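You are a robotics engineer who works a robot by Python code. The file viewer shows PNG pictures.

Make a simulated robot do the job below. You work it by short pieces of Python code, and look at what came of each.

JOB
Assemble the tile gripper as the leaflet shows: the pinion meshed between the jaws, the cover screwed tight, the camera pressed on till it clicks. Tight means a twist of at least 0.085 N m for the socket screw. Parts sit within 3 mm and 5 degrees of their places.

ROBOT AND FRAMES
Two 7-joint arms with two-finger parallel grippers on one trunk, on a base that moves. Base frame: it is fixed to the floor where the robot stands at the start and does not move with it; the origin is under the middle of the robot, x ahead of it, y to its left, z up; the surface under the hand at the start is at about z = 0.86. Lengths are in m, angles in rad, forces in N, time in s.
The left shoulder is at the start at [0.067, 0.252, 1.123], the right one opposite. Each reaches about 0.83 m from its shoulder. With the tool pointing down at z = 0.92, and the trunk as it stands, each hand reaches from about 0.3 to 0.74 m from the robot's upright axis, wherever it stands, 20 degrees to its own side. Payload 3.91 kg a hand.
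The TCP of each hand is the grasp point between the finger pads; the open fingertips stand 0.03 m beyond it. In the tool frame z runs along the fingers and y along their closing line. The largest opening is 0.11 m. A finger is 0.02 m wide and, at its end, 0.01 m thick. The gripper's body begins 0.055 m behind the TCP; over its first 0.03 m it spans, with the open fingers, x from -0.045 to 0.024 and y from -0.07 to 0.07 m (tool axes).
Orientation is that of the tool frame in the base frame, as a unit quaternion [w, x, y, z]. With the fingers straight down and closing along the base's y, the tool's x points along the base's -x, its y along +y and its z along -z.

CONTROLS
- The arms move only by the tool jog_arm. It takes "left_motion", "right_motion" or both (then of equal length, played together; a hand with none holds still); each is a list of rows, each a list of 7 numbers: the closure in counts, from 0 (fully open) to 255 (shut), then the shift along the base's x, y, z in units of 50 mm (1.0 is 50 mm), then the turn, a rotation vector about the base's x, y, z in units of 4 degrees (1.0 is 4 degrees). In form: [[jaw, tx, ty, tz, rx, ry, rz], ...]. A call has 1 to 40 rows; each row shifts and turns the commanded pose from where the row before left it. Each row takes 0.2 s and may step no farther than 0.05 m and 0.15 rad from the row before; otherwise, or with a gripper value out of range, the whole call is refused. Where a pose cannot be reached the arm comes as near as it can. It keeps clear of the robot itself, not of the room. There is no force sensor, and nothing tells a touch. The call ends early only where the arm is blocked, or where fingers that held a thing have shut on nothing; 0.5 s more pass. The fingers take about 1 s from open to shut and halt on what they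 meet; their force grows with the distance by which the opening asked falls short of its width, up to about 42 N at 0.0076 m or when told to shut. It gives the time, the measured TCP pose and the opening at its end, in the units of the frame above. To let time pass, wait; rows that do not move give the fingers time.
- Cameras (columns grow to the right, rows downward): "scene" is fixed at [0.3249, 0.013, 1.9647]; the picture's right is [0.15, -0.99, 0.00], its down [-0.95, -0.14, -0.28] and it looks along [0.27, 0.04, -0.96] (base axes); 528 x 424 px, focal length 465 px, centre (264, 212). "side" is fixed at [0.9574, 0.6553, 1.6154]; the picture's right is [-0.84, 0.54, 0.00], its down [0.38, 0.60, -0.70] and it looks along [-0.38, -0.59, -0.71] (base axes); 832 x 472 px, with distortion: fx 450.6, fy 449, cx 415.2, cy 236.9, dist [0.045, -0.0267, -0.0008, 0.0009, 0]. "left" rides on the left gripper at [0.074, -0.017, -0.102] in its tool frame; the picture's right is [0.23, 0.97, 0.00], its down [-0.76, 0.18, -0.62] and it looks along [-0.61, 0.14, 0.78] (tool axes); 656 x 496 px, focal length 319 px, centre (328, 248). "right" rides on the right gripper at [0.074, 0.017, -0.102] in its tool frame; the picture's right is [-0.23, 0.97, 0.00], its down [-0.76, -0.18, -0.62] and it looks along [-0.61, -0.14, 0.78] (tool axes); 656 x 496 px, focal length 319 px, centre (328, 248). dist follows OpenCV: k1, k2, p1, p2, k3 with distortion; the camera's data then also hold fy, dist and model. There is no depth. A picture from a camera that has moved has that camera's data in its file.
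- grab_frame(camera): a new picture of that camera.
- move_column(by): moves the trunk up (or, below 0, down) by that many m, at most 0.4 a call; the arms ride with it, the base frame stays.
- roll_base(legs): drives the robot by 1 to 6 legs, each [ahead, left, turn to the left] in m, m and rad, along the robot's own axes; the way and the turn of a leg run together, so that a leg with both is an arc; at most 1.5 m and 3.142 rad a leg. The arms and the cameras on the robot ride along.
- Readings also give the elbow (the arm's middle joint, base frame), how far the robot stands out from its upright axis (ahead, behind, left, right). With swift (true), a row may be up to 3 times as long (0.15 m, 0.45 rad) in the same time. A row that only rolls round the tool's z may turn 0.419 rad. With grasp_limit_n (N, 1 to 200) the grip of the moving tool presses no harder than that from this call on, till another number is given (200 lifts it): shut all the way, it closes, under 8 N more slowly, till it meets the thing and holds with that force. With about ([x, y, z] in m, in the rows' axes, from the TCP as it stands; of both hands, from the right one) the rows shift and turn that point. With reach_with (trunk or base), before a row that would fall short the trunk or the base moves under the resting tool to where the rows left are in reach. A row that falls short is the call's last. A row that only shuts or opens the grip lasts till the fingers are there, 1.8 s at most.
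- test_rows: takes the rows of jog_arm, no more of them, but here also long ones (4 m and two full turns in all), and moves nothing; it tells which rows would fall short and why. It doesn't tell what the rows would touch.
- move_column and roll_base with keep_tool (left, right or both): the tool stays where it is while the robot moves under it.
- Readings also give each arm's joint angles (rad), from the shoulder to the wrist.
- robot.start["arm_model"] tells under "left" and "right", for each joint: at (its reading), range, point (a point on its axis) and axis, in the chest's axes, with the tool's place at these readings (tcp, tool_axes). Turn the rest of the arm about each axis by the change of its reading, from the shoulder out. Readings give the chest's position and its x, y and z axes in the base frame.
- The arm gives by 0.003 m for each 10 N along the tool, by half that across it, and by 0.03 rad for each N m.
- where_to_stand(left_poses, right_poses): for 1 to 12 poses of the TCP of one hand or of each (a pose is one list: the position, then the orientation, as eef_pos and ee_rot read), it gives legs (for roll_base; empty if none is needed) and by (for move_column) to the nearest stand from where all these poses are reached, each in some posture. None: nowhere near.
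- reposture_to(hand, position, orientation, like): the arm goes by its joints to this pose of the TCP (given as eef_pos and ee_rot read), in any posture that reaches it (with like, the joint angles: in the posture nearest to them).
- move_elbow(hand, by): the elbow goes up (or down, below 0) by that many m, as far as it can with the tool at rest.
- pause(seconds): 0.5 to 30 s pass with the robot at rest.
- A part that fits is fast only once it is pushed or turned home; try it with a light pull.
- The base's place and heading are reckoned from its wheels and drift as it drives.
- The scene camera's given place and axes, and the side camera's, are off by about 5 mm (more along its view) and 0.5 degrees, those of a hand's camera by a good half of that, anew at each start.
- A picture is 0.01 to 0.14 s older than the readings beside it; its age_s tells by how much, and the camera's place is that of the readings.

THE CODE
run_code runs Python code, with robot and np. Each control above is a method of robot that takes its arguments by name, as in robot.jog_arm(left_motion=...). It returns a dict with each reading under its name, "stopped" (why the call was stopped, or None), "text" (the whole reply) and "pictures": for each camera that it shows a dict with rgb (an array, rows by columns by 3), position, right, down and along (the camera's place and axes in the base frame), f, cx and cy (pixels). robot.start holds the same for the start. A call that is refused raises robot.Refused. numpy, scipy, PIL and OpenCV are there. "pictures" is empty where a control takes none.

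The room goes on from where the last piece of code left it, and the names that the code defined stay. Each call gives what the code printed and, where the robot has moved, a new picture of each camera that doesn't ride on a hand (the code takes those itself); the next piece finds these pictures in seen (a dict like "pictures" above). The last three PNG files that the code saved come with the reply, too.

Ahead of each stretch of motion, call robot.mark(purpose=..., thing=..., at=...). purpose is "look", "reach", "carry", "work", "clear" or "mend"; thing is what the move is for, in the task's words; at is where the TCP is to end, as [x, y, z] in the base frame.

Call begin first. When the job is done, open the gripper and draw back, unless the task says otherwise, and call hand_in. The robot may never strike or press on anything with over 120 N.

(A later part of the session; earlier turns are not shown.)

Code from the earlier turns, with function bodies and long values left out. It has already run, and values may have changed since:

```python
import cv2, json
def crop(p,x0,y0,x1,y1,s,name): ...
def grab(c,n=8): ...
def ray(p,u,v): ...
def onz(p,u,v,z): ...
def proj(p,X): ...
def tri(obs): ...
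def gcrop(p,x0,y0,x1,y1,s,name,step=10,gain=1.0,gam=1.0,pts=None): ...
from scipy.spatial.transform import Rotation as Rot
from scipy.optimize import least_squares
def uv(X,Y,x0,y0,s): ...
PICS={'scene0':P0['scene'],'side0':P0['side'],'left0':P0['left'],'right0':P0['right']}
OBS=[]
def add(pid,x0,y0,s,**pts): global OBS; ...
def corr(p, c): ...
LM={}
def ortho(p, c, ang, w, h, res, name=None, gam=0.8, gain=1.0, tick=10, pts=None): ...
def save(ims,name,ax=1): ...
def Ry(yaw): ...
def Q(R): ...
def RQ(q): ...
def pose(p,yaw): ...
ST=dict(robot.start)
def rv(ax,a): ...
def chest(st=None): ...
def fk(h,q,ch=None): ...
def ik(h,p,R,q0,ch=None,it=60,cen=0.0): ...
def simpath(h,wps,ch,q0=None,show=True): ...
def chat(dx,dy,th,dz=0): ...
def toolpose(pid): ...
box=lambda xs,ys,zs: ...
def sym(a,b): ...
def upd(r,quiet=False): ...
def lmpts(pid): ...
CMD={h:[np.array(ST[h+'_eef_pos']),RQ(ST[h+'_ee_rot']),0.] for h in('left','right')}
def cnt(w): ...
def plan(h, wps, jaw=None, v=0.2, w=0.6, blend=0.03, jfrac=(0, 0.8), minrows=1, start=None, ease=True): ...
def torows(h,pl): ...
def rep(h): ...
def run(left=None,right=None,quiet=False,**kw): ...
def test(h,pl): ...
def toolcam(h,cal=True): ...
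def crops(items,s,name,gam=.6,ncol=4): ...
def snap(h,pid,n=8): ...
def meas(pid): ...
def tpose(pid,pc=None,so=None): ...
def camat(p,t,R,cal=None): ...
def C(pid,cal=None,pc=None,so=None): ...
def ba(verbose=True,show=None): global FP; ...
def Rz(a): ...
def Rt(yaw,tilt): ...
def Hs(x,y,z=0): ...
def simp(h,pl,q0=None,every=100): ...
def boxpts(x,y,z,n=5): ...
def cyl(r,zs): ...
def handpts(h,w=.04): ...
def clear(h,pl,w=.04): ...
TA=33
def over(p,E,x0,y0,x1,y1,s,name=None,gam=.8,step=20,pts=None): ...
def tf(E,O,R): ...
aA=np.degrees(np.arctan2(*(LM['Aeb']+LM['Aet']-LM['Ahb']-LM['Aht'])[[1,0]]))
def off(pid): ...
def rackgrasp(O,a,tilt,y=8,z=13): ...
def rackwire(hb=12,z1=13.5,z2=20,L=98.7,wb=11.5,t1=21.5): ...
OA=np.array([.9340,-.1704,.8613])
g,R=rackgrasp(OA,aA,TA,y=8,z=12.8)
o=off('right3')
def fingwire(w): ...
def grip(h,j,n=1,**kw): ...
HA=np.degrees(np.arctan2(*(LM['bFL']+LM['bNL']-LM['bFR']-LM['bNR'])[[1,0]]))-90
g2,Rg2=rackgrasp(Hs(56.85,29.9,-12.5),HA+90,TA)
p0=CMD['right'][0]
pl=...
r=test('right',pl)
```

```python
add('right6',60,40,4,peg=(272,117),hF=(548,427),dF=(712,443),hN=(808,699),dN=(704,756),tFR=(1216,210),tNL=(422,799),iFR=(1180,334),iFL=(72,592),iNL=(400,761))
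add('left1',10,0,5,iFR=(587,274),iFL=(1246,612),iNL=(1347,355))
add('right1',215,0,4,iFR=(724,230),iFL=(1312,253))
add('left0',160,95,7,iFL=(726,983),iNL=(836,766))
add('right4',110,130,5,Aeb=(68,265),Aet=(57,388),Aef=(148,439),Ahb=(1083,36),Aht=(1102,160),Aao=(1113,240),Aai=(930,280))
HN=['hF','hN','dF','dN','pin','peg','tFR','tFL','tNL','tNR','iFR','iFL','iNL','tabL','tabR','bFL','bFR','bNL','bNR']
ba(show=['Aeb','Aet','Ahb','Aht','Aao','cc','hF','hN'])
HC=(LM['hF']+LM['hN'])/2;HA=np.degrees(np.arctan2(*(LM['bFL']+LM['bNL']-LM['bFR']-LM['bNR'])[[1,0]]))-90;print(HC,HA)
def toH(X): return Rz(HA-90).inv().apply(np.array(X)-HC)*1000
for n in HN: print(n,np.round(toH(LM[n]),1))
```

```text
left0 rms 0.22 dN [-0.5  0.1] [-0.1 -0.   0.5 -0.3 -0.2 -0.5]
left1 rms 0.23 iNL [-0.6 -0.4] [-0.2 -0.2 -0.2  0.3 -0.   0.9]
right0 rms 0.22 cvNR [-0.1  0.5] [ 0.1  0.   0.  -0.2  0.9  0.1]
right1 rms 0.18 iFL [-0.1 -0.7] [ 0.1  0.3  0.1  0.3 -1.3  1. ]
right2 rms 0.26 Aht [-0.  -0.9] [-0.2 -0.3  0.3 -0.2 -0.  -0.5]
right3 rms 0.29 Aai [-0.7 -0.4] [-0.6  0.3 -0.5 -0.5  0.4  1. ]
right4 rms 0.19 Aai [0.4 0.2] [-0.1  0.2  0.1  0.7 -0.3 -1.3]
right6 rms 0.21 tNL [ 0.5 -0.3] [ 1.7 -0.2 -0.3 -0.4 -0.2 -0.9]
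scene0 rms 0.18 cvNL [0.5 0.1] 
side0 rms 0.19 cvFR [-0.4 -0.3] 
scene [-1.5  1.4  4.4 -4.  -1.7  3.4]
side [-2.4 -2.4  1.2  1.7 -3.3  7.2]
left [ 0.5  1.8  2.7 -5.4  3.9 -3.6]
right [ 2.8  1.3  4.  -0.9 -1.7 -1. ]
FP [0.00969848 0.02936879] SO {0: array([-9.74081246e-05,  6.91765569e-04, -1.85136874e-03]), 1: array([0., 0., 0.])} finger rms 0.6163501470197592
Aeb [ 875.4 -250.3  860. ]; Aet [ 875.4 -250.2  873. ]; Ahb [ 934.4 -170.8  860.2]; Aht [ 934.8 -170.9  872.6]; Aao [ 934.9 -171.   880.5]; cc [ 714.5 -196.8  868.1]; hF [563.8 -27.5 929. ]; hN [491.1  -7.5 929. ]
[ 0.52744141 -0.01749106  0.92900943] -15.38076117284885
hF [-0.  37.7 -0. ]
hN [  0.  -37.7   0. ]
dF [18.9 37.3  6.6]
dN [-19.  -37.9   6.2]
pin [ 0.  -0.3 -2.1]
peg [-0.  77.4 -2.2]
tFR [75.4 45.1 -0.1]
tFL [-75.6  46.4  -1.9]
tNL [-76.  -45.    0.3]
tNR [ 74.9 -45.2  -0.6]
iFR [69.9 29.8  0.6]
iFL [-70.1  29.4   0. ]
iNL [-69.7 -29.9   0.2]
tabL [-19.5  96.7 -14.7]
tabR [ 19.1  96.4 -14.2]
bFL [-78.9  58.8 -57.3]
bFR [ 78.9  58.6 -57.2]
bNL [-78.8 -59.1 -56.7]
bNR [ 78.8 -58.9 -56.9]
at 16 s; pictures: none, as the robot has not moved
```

```python
HM={'hF':(0,37.75,0),'hN':(0,-37.75,0),'dF':(19,37.75,6.4),'dN':(-19,-37.75,6.4),'pin':(0,0,-2),'peg':(0,77.5,-2.2),'tFR':(75.5,45.4,0),'tFL':(-75.5,45.4,0),'tNL':(-75.5,-45.4,0),'tNR':(75.5,-45.4,0),
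'iFR':(70,29.9,0),'iFL':(-70,29.9,0),'iNL':(-70,-29.9,0),'iNR':(70,-29.9,0),'tabL':(-19.3,96.5,-14.3),'tabR':(19.3,96.5,-14.3),'bFL':(-78.85,58.85,-57),'bFR':(78.85,58.85,-57),'bNL':(-78.85,-58.85,-57),'bNR':(78.85,-58.85,-57)}
def pnp(p,M,U,O0,R0,sig=(.01,.01,.01,.05,.05,.05),px=.35,verbose=True):
    M=np.array(M,float)/1000;U=np.array(U,float)
    f=lambda x:np.r_[(proj(p,O0+x[:3]+(Rot.from_rotvec(x[3:])*R0).apply(M))-U).ravel()/px,x/np.array(sig)]
    s=least_squares(f,np.zeros(6),x_scale=.001,loss='soft_l1',f_scale=2)
    if verbose:print('pnp res',np.round(s.fun[:-6]*px,1).tolist(),'d',np.round(s.x*1000,1))
    return O0+s.x[:3],Rot.from_rotvec(s.x[3:])*R0
def housing(pid,**kw):
    oo=[o for o in OBS if o[0]==pid and o[1] in HM]
    return pnp(C(pid),[HM[o[1]] for o in oo],[o[2:4] for o in oo],HC,Rz(HA-90),sig=(.003,.003,.003,.004,.004,.01),**kw)
def rel(A,B):
    return np.round(A[1].inv().apply(B[0]-A[0])*1000,2),np.round((A[1].inv()*B[1]).as_euler('xyz',degrees=True),2)
aA=np.degrees(np.arctan2(*(LM['Aeb']+LM['Aet']-LM['Ahb']-LM['Aht'])[[1,0]]))
RM={n[1:]:Rz(aA).inv().apply(LM[n]-LM['Ahb'])*1000 for n in['Aeb','Aet','Aef','Ahb','Aht','Aao','Aai']};print(aA,{k:np.round(v,1).tolist() for k,v in RM.items()})
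R4=C('right4')
for X in[(246,443),(316,430),(387,415),(459,400),(532,385),(606,370),(682,355)]: print(np.round(Rz(aA).inv().apply(onz(R4,*uv(*X,110,130,5),LM['Aef'][2])-LM['Ahb'])*1000,1),end=' ')
H6=housing('right6')
U=[uv(*x,60,40,4) for x in[(258,567),(250,670),(1075,383),(1094,494),(1101,560),(955,587)]]
M=[RM[k] for k in['eb','et','hb','ht','ao','ai']]
t4,Rr4=tpose('right4');t6,Rr6=tpose('right6')
O0=t6+(Rr6*Rr4.inv()).apply(LM['Ahb']-t4);R00=Rr6*Rr4.inv()*Rz(aA)
print('carried',rel(H6,(O0,R00)))
A6=pnp(C('right6'),M,U,O0,R00,sig=(.002,.002,.002,.01,.01,.01));print(rel(H6,A6))
def houswire():
    E=[]
    def rect(x0,x1,y0,y1,z=0):
        c=[(x0,y0,z),(x1,y0,z),(x1,y1,z),(x0,y1,z)]
        for i in range(4):E.append((c[i],c[(i+1)%4]))
    rect(-75.5,75.5,-45.4,45.4);rect(-70,70,-29.9,29.9);rect(20,70,-12,12);rect(-70,-20,-12,12)
    return np.array(E)/1000
snap('side','side1')
over(C('side1'),np.r_[tf(rackwire(),*A6)[:12]],385,175,455,235,14,'b.png',gam=.6,step=10)
gcrop(PICS['side1'],385,175,455,235,14,'c.png',gam=.6)
crops([(PICS['right5'],115,130,240,100),(PICS['right6'],115,130,240,100)],6,'a.png',ncol=1)
```

```text
-126.73171831645412 {'eb': [99.0, 0.2, -0.2], 'et': [99.0, 0.2, 12.8], 'ef': [99.0, 11.5, 13.1], 'hb': [0.0, 0.0, 0.0], 'ht': [-0.1, 0.4, 12.4], 'ao': [-0.1, 0.5, 20.2], 'ai': [15.4, -0.0, 20.8]}
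[91.6 16.2 13.1] [84.  16.5 13.1] [76.2 16.4 13.1] [68.3 16.4 13.1] [60.5 16.4 13.1] [52.7 16.4 13.1] [44.8 16.5 13.1] pnp res [0.2, 0.4, 0.2, 0.5, -0.3, -0.8, 0.3, 0.4, -0.1, 0.3, 0.2, 0.2, 1.8, -0.4, -0.3, -0.8, -0.7, -0.3, -0.5, 0.1] d [-0.2  0.1  0.1 -0.8  0.9  0.9]
carried (array([56.92, 31.22,  5.09]), array([-1.000e-01,  1.000e-01,  1.798e+02]))
pnp res [0.1, 0.5, -0.2, -0.5, 0.4, 1.5, -0.4, -0.8, 0.1, -0.7, -0.0, 0.5] d [  0.7  -1.5   1.3 -13.5 -16.6   2.1]
(array([58.21, 32.33,  6.34]), array([ -1.22,   0.59, 179.91]))
at 16 s; pictures: c.png, t.png, a.png
```

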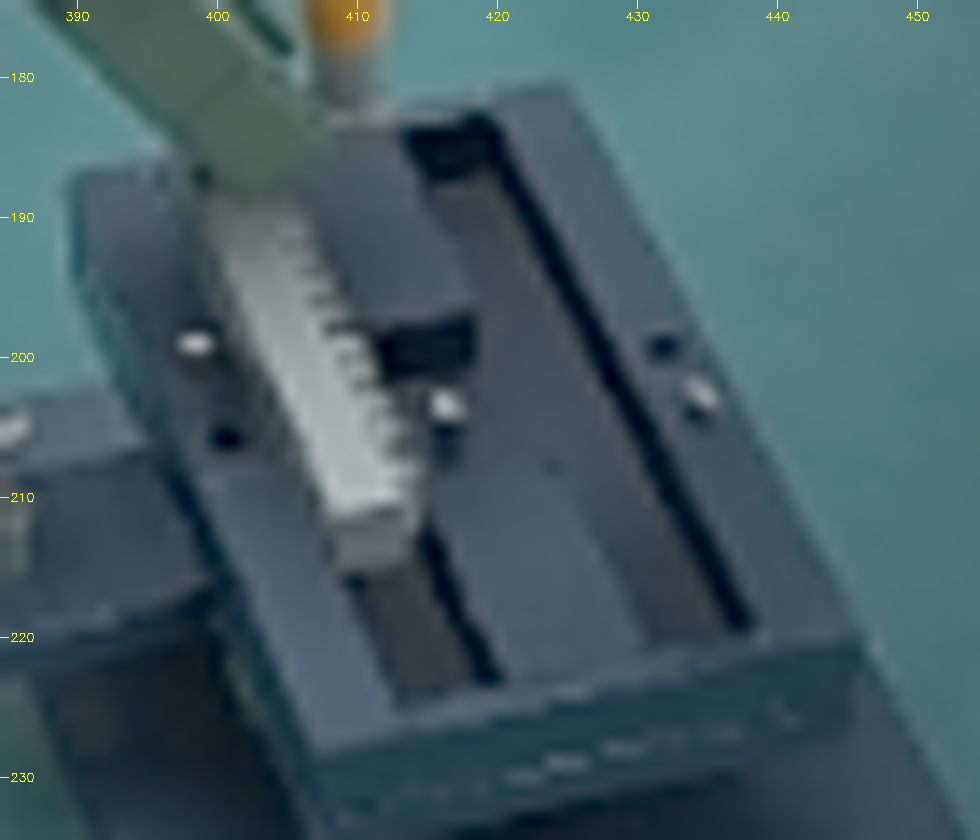

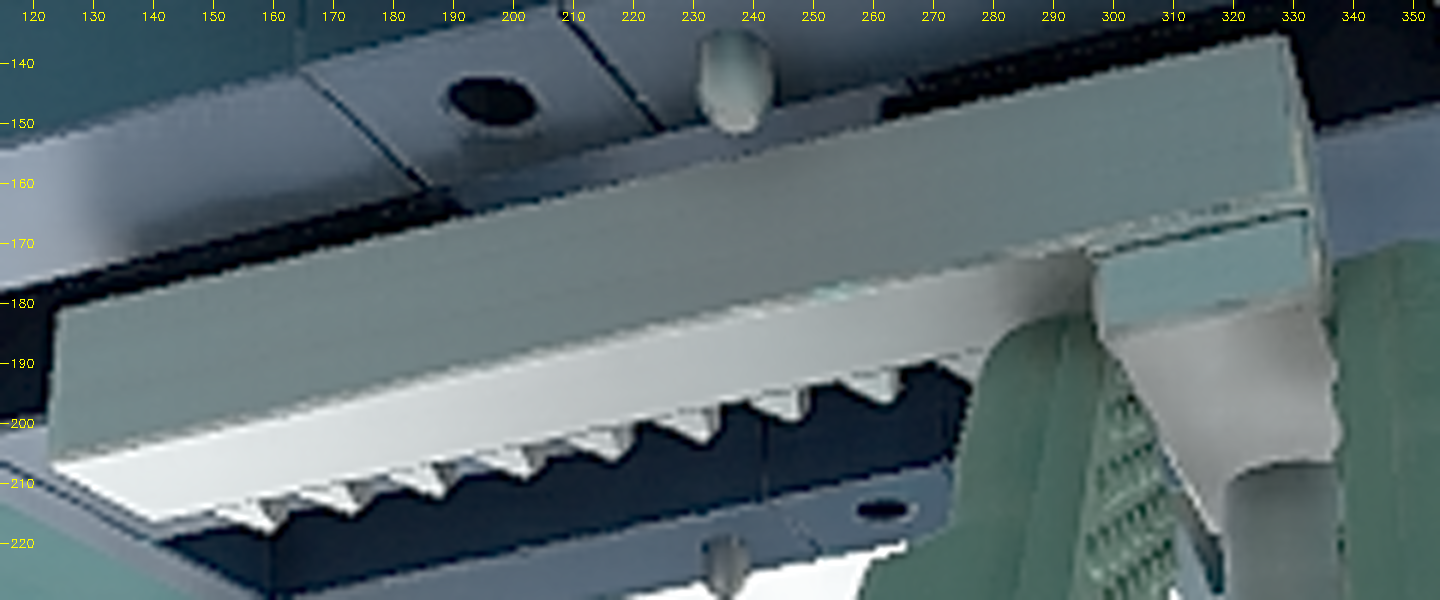

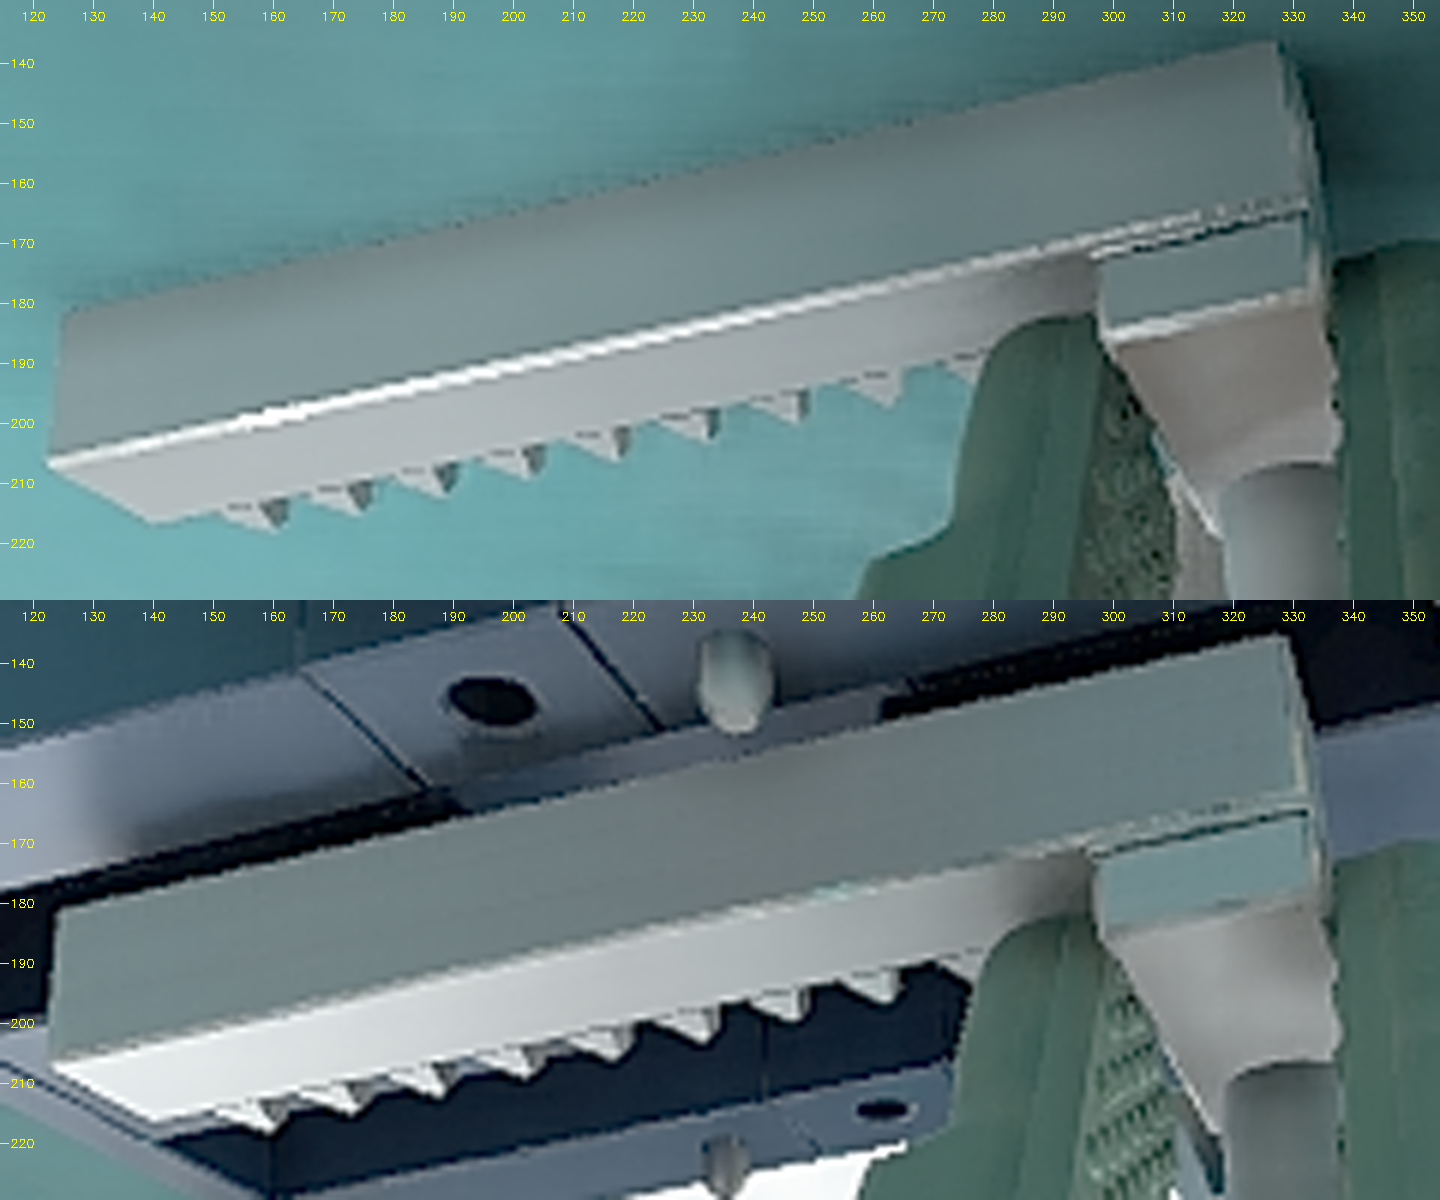

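```python
Ac=(O0+H6[1].apply([.0005,0,.0003]),R00)
over(C('side1'),np.r_[tf(rackwire(),*Ac)[:12],tf(houswire(),*H6)],385,175,455,235,14,'b.png',gam=.6,step=10)
for a,b in[((250,670),(324,517)),((330,712),(398,505)),((258,567),(338,574))]:
    X,e=tri([(C('right6'),*uv(*a,60,40,4)),(C('side1'),*uv(*b,385,175,14))]);print(np.round(H6[1].inv().apply(X-H6[0])*1000,1),e)
print('island edge',[np.round(H6[1].inv().apply(onz(C('right6'),*uv(*a,60,40,4),H6[0][2])-H6[0])*1000,1) for a in[(1100,446),(1185,429),(197,648),(245,641)]])
for pid,c,pts in[('left1',(10,0,5),[(1089,311),(1056,420),(879,196),(858,317),(600,185),(619,50)]),('right1',(215,0,4),[(740,136),(953,144),(1131,151),(1165,24)])]:
    Hh=housing(pid,verbose=False);print([np.round(Hh[1].inv().apply(onz(C(pid),*uv(*a,*c),Hh[0][2])-Hh[0])*1000,1) for a in pts])
```

```text
[-40.9  33.   17.9] [array([-1.78, -1.65]), array([ 0.26, -0.36])]
[-41.1  20.6  17.6] [array([-2.09, -2.  ]), array([ 0.32, -0.49])]
[-41.3  31.7   4.5] [array([0.14, 0.14]), array([-0.02,  0.03])]
island edge [array([58.2, 12.8, -0.1]), array([68.8, 12.4, -0.1]), array([-68. ,  12.9,   0.1]), array([-61.3,  12.1,   0.1])]
[array([-21., -12.,  -0.]), array([-21. ,  10.9,   0. ]), array([ 21.1, -11.6,  -0. ]), array([20.1, 11.5,  0. ]), array([69.4, 12.6, -0. ]), array([ 69.1, -11.6,  -0. ])]
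[array([69.1, 11.9, -0.1]), array([20.6, 11.7, -0. ]), array([-20.1,  11.6,   0. ]), array([-19. , -11.4,   0. ])]
at 16 s; pictures: b.png
```

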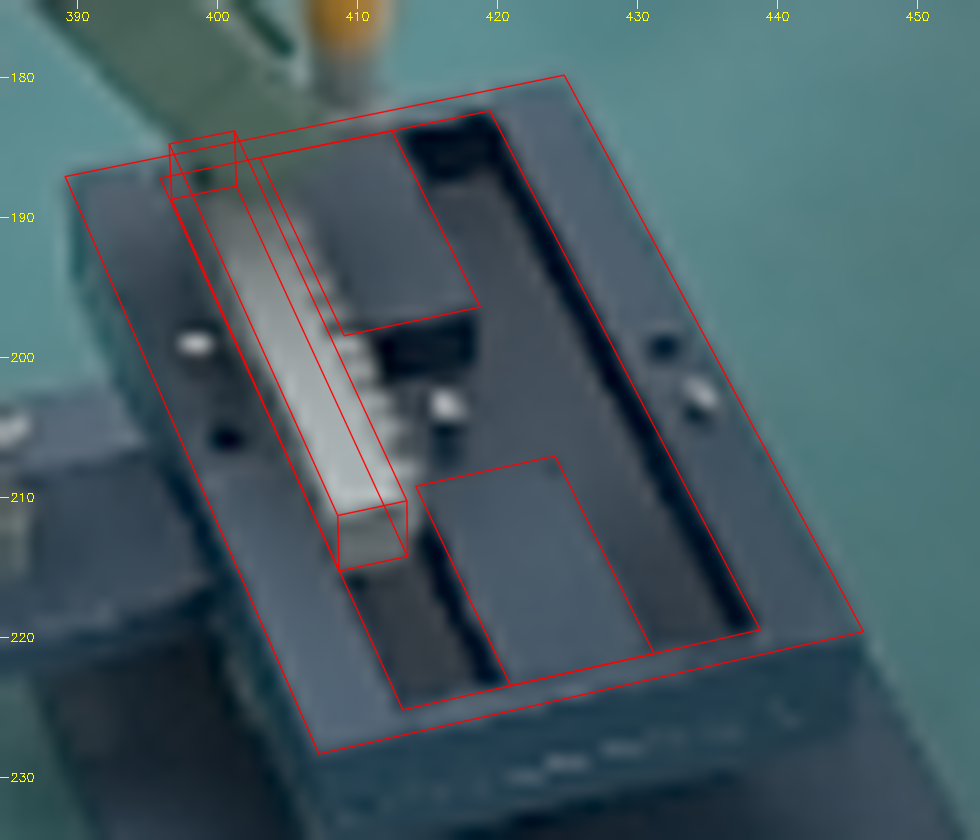

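```python
def patch(p,c,half,res):
    n=int(half*res);g=np.arange(-n,n+1)/res/1000
    X=np.array(c)+g[None,:,None]*np.array([1,0,0])+g[:,None,None]*np.array([0,1,0])
    m=proj(p,X.reshape(-1,3)).reshape(2*n+1,2*n+1,2).astype(np.float32)
    return cv2.remap(p['f32'].astype(np.float32).mean(2),m[...,0],m[...,1],cv2.INTER_CUBIC)
def track(ref,new,names=None,half=5,srch=4,res=8,thr=.8):
    global OBS
    a,b=C(ref),C(new);out={}
    for o in [o for o in OBS if o[0]==ref and (o[1] in (names or HM))]:
        c=onz(a,o[2],o[3],LM[o[1]][2])
        m=cv2.matchTemplate(patch(b,c,half+srch,res),patch(a,c,half,res),cv2.TM_CCOEFF_NORMED)
        _,mx,_,(i,j)=cv2.minMaxLoc(m);out[o[1]]=round(mx,2)
        if mx>thr and 0<i<m.shape[1]-1 and 0<j<m.shape[0]-1:
            u,v=proj(b,c+np.array([i-srch*res,j-srch*res,0])/res/1000)[0]
            OBS=[q for q in OBS if not(q[0]==new and q[1]==o[1])]+[(new,o[1],u,v)]
    print('track',out)
def Hv(x,y,z=0): return Rz(HA-90).apply([x/1000,y/1000,z/1000])
def comp(A,B): return A[0]+A[1].apply(B[0]),A[1]*B[1]
def inv(A): return -A[1].inv().apply(A[0]),A[1].inv()
GA=comp(inv(tpose('right6')),Ac)
p0,Rc,_=CMD['right']
run(right=plan('right',[(p0+Hv(-.6,-2.1,-3),Rz(.1)*Rc),(p0+Hv(-.6,-2.1,-8.2),Rz(.1)*Rc)],v=.012))
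snap('right','right7');track('right6','right7');H7=housing('right7');print(rel(H7,comp(tpose('right7'),GA)))
gcrop(PICS['right7'],60,40,460,320,4,'a.png',step=20,gam=.7)
```

```text
right t 17.6 pos [543.1 -72.8 975.4] -cmd [ 1.5 -0.7  5. ] rot err mrad [ 2.2 -3.6  0.3] w 0.0151 q [2.487, 0.476, -2.084, 1.834, -0.668, 1.314, 1.269] chest [0.2083, 0.0238, 1.1326]
track {'peg': 0.98, 'hF': 0.94, 'dF': 0.88, 'hN': 0.82, 'dN': 0.93, 'tFR': 0.97, 'tNL': 0.95, 'iFR': 0.98, 'iFL': 0.99, 'iNL': 0.97}
pnp res [0.2, 0.4, 0.0, 0.6, -0.3, -0.9, 0.3, 0.1, -0.1, 0.5, 0.3, 0.2, -0.2, -0.7, -0.5, -0.4, 0.3, -0.2] d [-1.6  0.3  0.3 -1.1  0.2  2.2]
(array([56.12, 29.52,  0.96]), array([-7.0000e-02, -1.8000e-01,  1.7972e+02]))
at 18 s; pictures: scene, side, a.png
```

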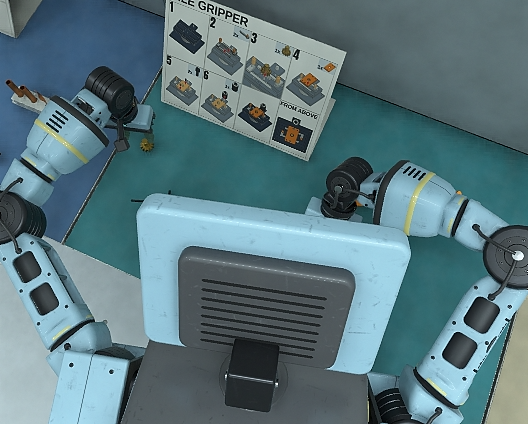

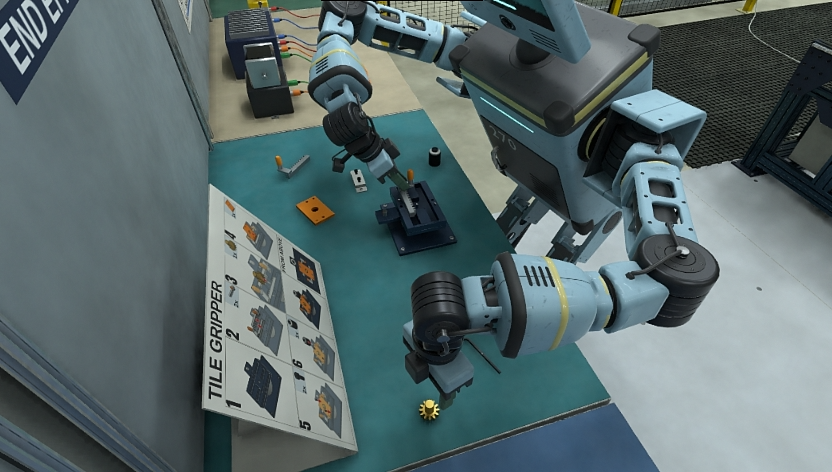

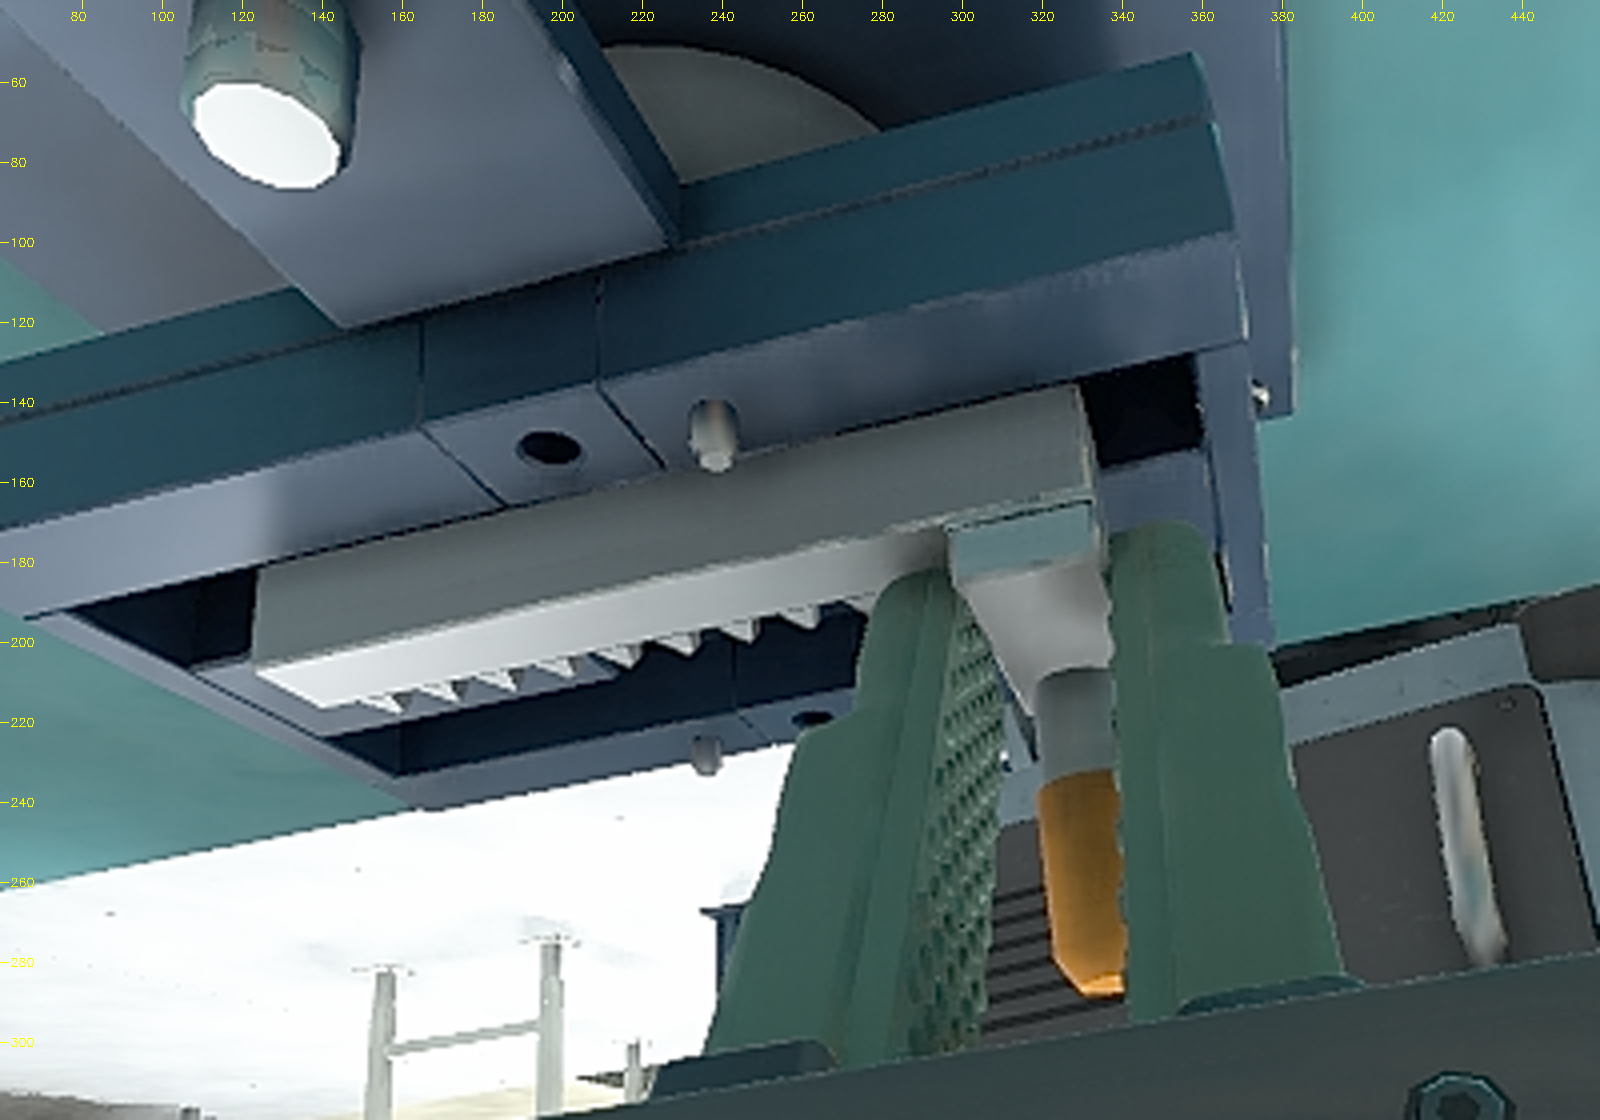

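```python
p0,Rc,_=CMD['right']
run(right=plan('right',[(p0+Hv(0,-.6,3.0),Rz(.15)*Rc)],v=.008))
snap('right','right8');track('right7','right8');H8=housing('right8');print(rel(H8,comp(tpose('right8'),GA)))
crops([(PICS['right7'],110,120,260,80),(PICS['right8'],110,120,260,80)],6,'a.png',ncol=1)
```

```text
right t 18.2 pos [542.9 -72.7 975.4] -cmd [ 1.9 -0.8  2. ] rot err mrad [ 1.6 -3.5 -4.3] w 0.0151 q [2.489, 0.476, -2.082, 1.836, -0.67, 1.314, 1.272] chest [0.2087, 0.0239, 1.1324]
track {'peg': 0.98, 'hF': 1.0, 'dF': 0.98, 'hN': 0.99, 'dN': 0.99, 'tFR': 0.98, 'iFR': 0.98, 'iFL': 0.99, 'iNL': 0.95}
pnp res [0.2, 0.6, -0.1, 0.5, -0.4, -1.0, 0.4, 0.1, 0.1, 0.6, 0.2, 0.2, -0.0, -0.9, -0.3, -0.4, -0.1, -0.3] d [-1.7  0.3  0.3 -1.1  1.7  2.3]
(array([56.12, 29.43,  0.99]), array([-1.9000e-01, -1.5000e-01,  1.7964e+02]))
at 18 s; pictures: scene, side, t.png, a.png
```

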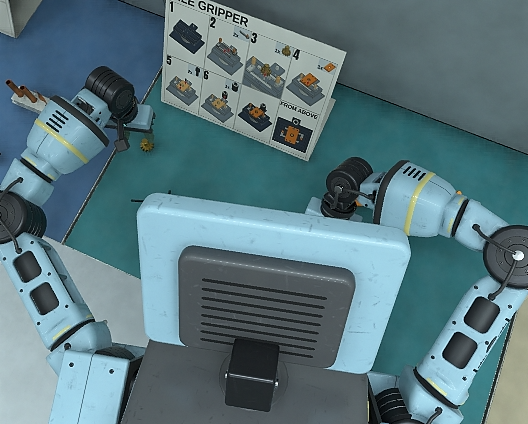

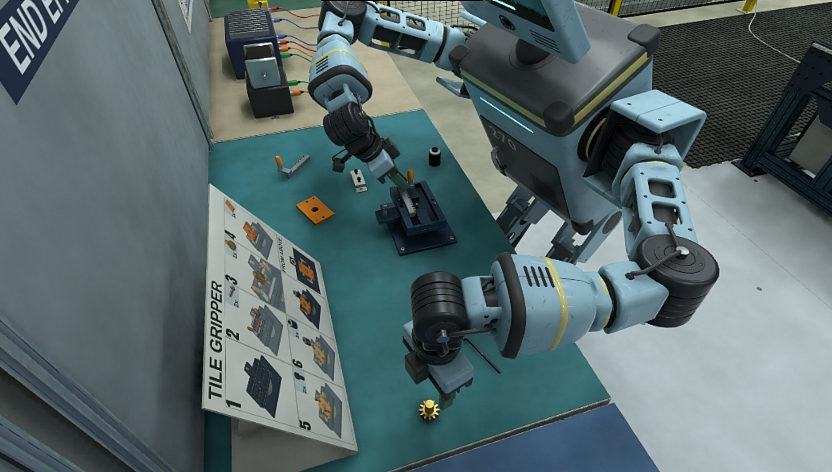

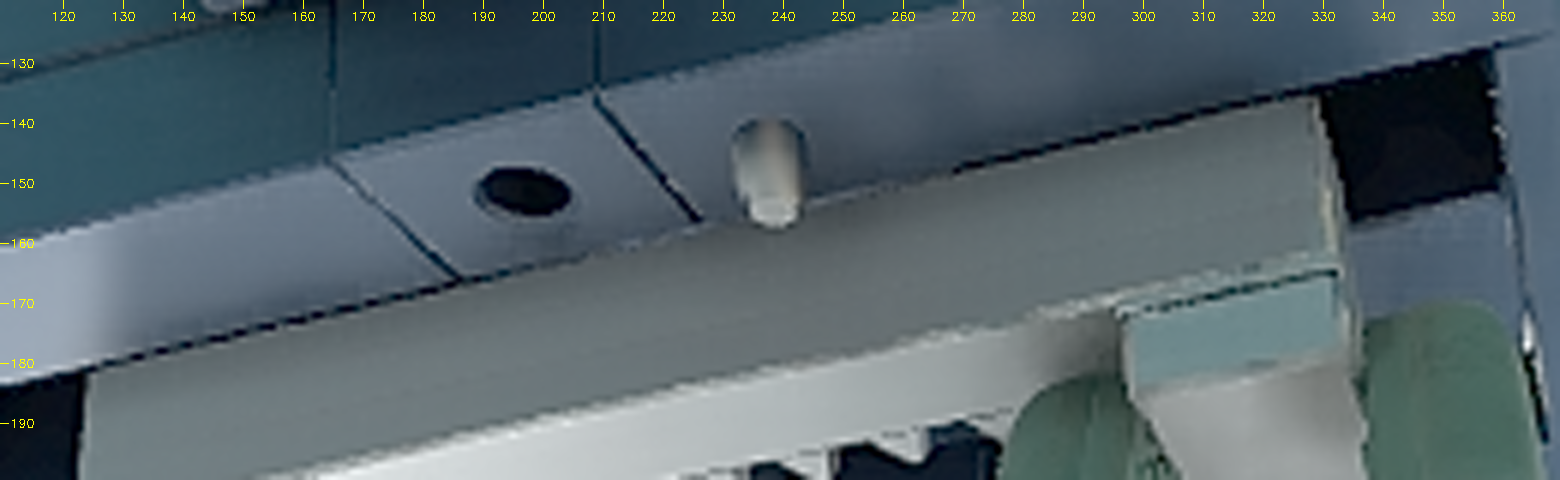

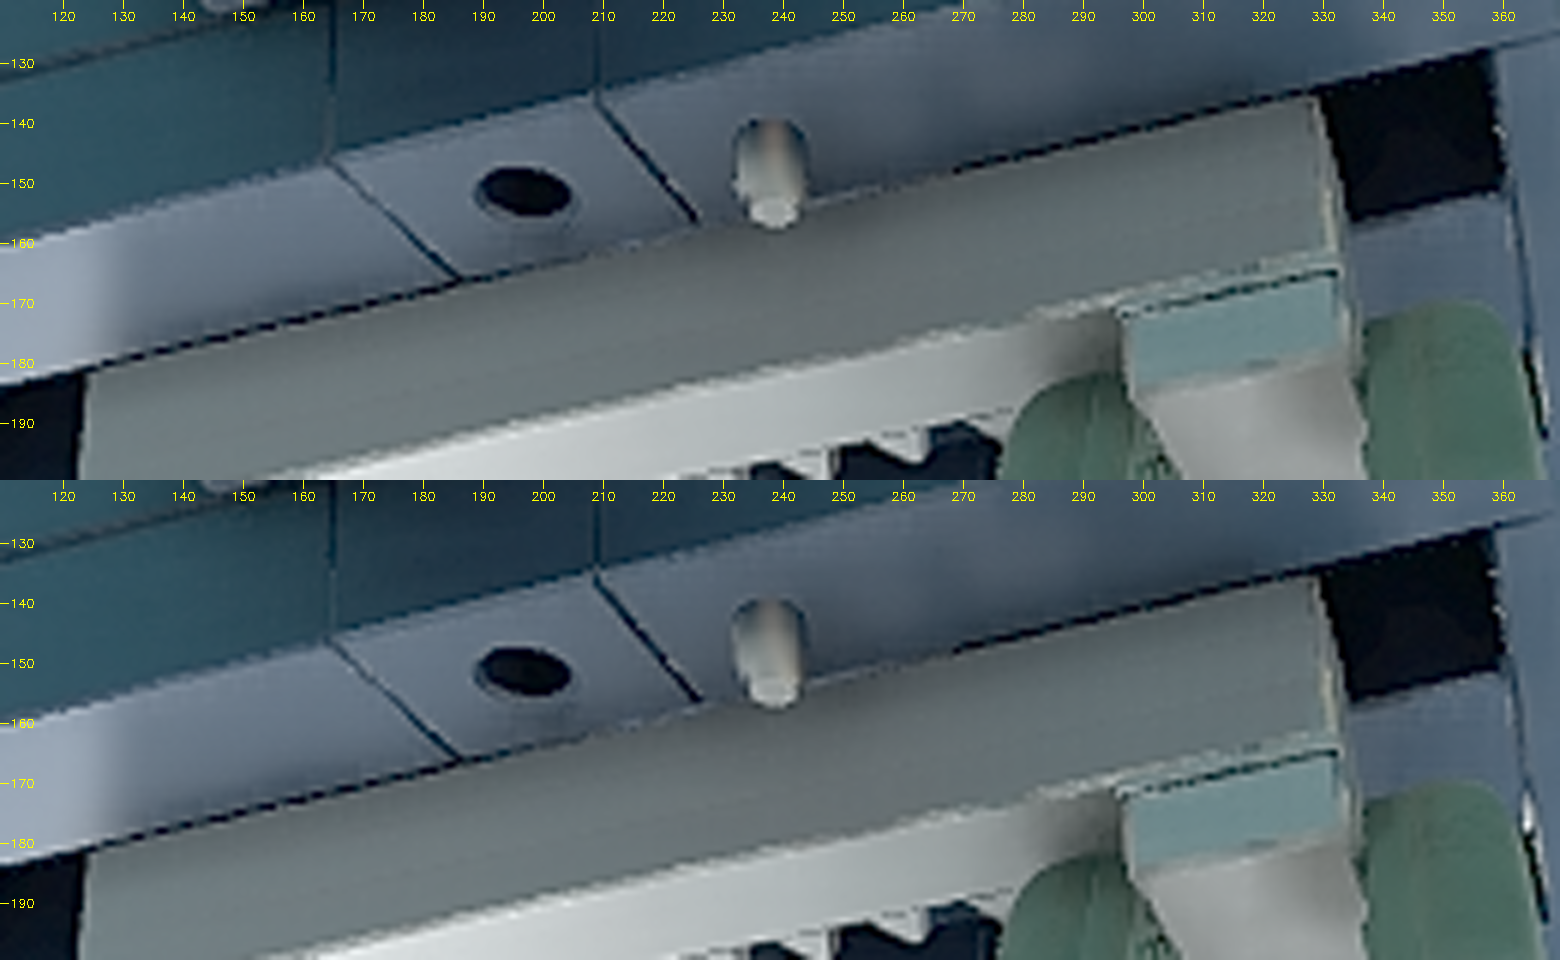

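```python
g8=PICS['right8']['f32'].mean(2)
for x0,x1,y0,sl in[(285,320,145,-.222),(135,170,178,-.222)]:
    prof=np.mean([np.interp(y0+sl*(x-x0)+np.arange(-6,6.01,.5),np.arange(496),g8[:,x]) for x in range(x0,x1)],0);print(np.round(prof))
print(g8[142,345],g8[190,117])
p0,Rc,_=CMD['right']
run(right=plan('right',[(p0+Hv(0,-.6,.2),Rc)],v=.003))
snap('right','right9');track('right7','right9');H9=housing('right9');print(rel(H9,comp(tpose('right9'),GA)))
crops([(PICS['right8'],110,120,260,80),(PICS['right9'],110,120,260,80)],6,'a.png',ncol=1)
```

```text
[27. 25. 24. 23. 23. 22. 22. 22. 18. 10.  7. 17. 34. 44. 44. 43. 43. 44.
 45. 46. 47. 48. 49. 50. 52.]
[59. 57. 55. 53. 50. 48. 46. 45. 44. 45. 44. 33. 18. 19. 38. 53. 56. 55.
 55. 56. 57. 58. 59. 60. 61.]
2.75 3.25
right t 18.7 pos [541.8 -73.  973.8] -cmd [ 1.4 -1.2  0.2] rot err mrad [-3.8 -4.7 -0.7] w 0.0151 q [2.489, 0.476, -2.084, 1.843, -0.672, 1.311, 1.278] chest [0.2091, 0.0237, 1.1325]
track {'peg': 0.98, 'hF': 0.98, 'dF': 0.93, 'hN': 0.9, 'dN': 0.97, 'tFR': 0.96, 'iFR': 0.98, 'iFL': 0.98, 'iNL': 0.96}
pnp res [0.2, 0.5, 0.0, 0.4, -0.3, -1.2, 0.5, 0.3, -0.1, 0.3, 0.2, 0.3, -0.1, -0.9, -0.4, -0.4, 0.0, -0.1] d [-2.   0.4  0.5 -1.5 -0.2  3.2]
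(array([56.83, 28.42,  0.28]), array([-2.3000e-01,  1.0000e-01,  1.7967e+02]))
at 19 s; pictures: scene, side, t.png, a.png
```

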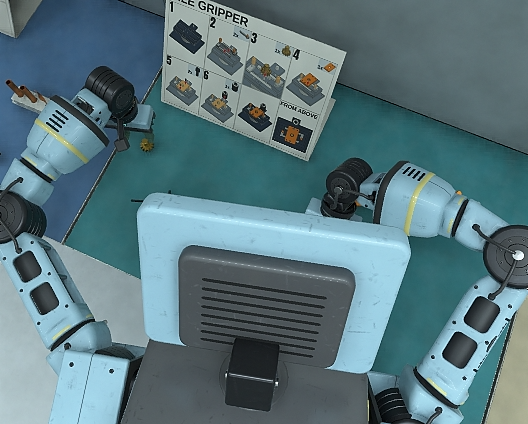

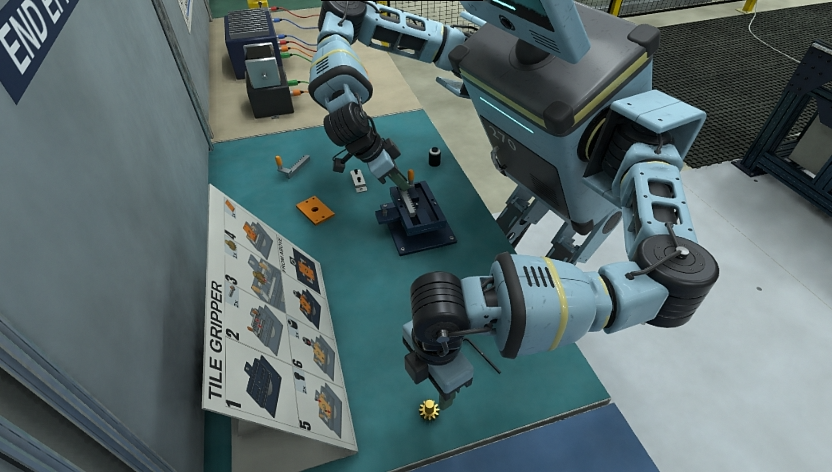

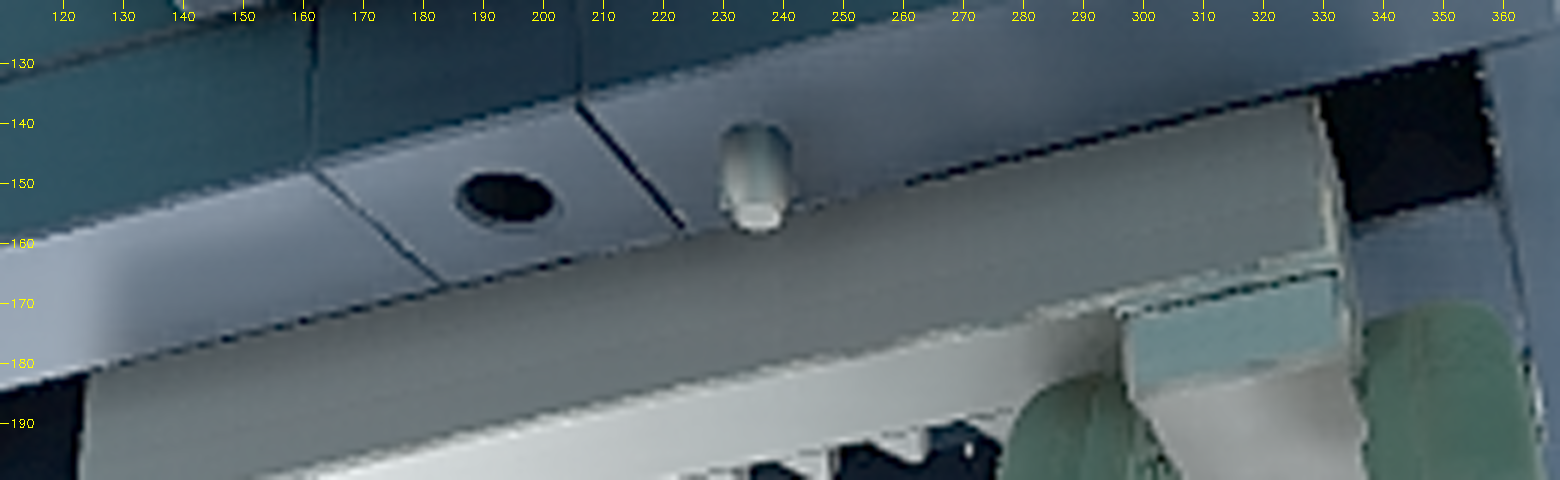

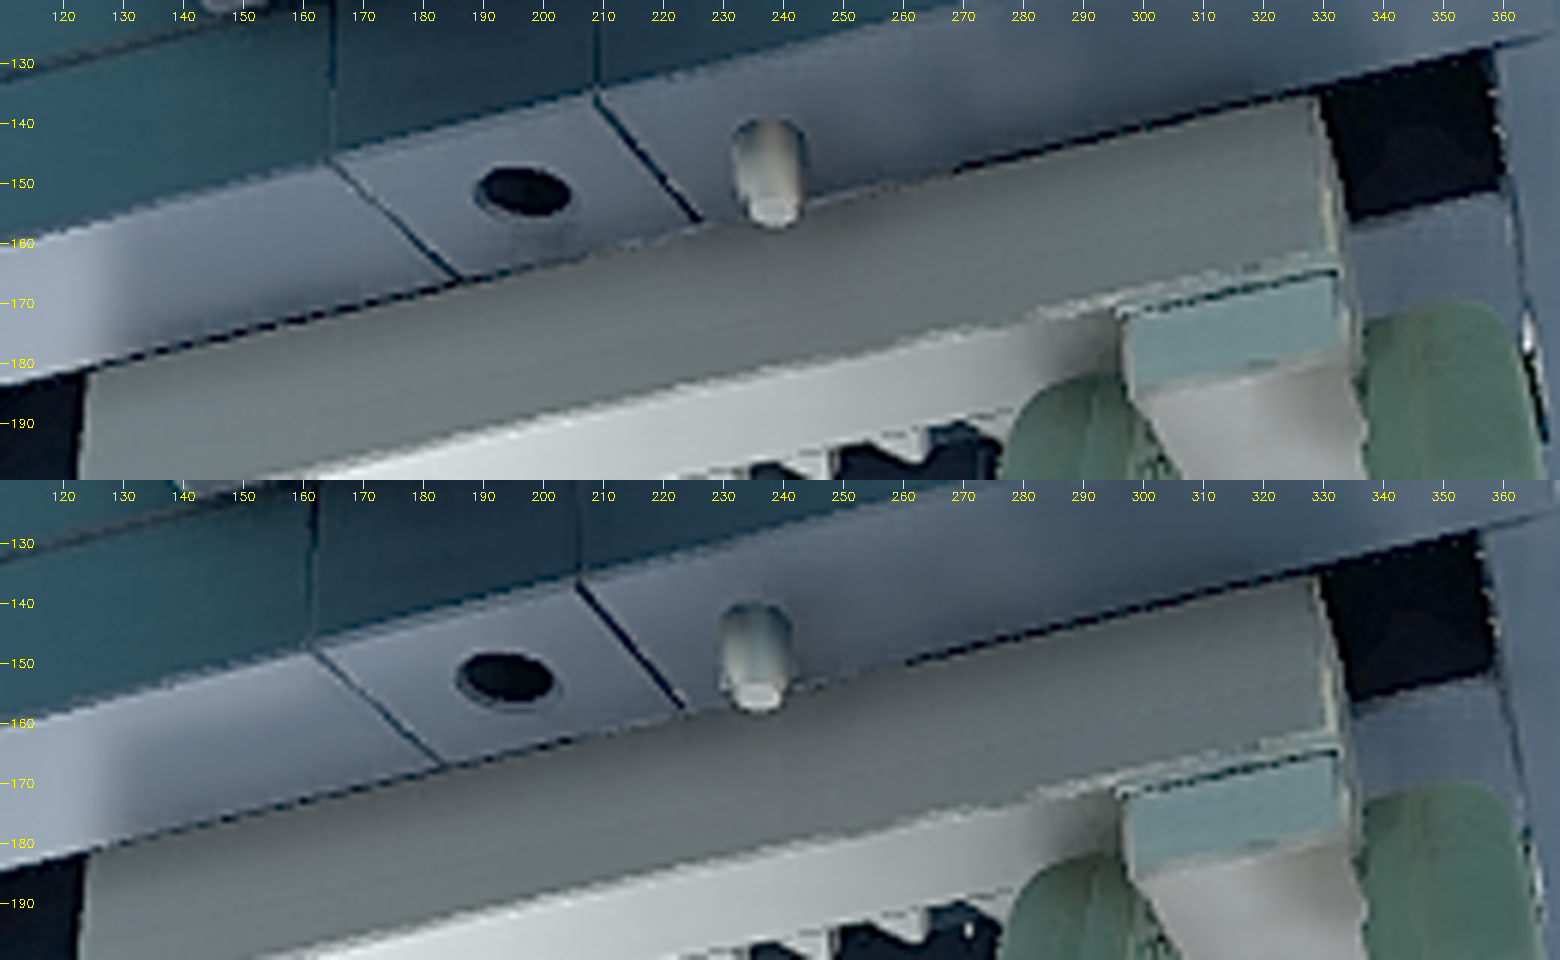

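```python
p0,Rc,_=CMD['right']
run(right=plan('right',[(p0+Hv(0,.15,-4),Rz(.1)*Rc)],v=.02))
snap('right','right10');track('right9','right10');H_=housing('right10');e=rel(H_,comp(tpose('right10'),GA));print(e)
if e[0][2]<-2.7:
    p0,Rc,_=CMD['right']
    run(right=plan('right',[(p0+Hv(0,0,-11.8-e[0][2]),Rc)],v=.02))
    snap('right','right11');track('right10','right11');H_=housing('right11');e=rel(H_,comp(tpose('right11'),GA));print(e)
    gcrop(PICS['right11'],60,40,460,320,4,'a.png',step=20,gam=.7)
```

```text
right t 19.3 pos [542.  -71.7 969.7] -cmd [1.4 0.1 0.1] rot err mrad [-1.3 -7.  -7.5] w 0.0151 q [2.485, 0.476, -2.086, 1.845, -0.679, 1.302, 1.279] chest [0.209, 0.0238, 1.1338]
track {'peg': 0.97, 'hF': 0.97, 'dF': 0.93, 'hN': 0.21, 'dN': 0.98, 'tFR': 0.95, 'iFR': 0.97, 'iFL': 0.99, 'iNL': 0.98}
pnp res [0.2, 0.5, 0.0, 0.5, -0.6, -1.2, 0.0, 0.6, 0.3, 0.2, -0.0, -0.8, -0.4, -0.3, 0.2, -0.1] d [-1.7  0.4 -0.5 -1.6  1.7  2.8]
(array([56.29, 28.32, -2.74]), array([-5.1000e-01, -4.0000e-02,  1.7948e+02]))
right t 20.5 pos [541.  -71.3 961.2] -cmd [0.4 0.5 0.7] rot err mrad [-0.5 -5.2 -5.5] w 0.0151 q [2.466, 0.471, -2.094, 1.841, -0.691, 1.292, 1.272] chest [0.2088, 0.0239, 1.1338]
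track {'peg': 0.97, 'hF': 0.94, 'dF': 0.17, 'dN': 0.97, 'tFR': 0.85, 'iFR': 0.94, 'iFL': 0.98, 'iNL': 0.96}
pnp res [0.0, 0.3, -0.1, 0.4, -0.1, 0.4, -0.1, 0.1, 0.3, -1.4, -0.1, -0.5, -0.0, -0.1] d [-1.8  1.2  0.3 -0.3  2.8  3.9]
(array([ 56.34,  28.51, -11.84]), array([-3.5000e-01,  1.0000e-02,  1.7949e+02]))
at 21 s; pictures: scene, side, a.png
```

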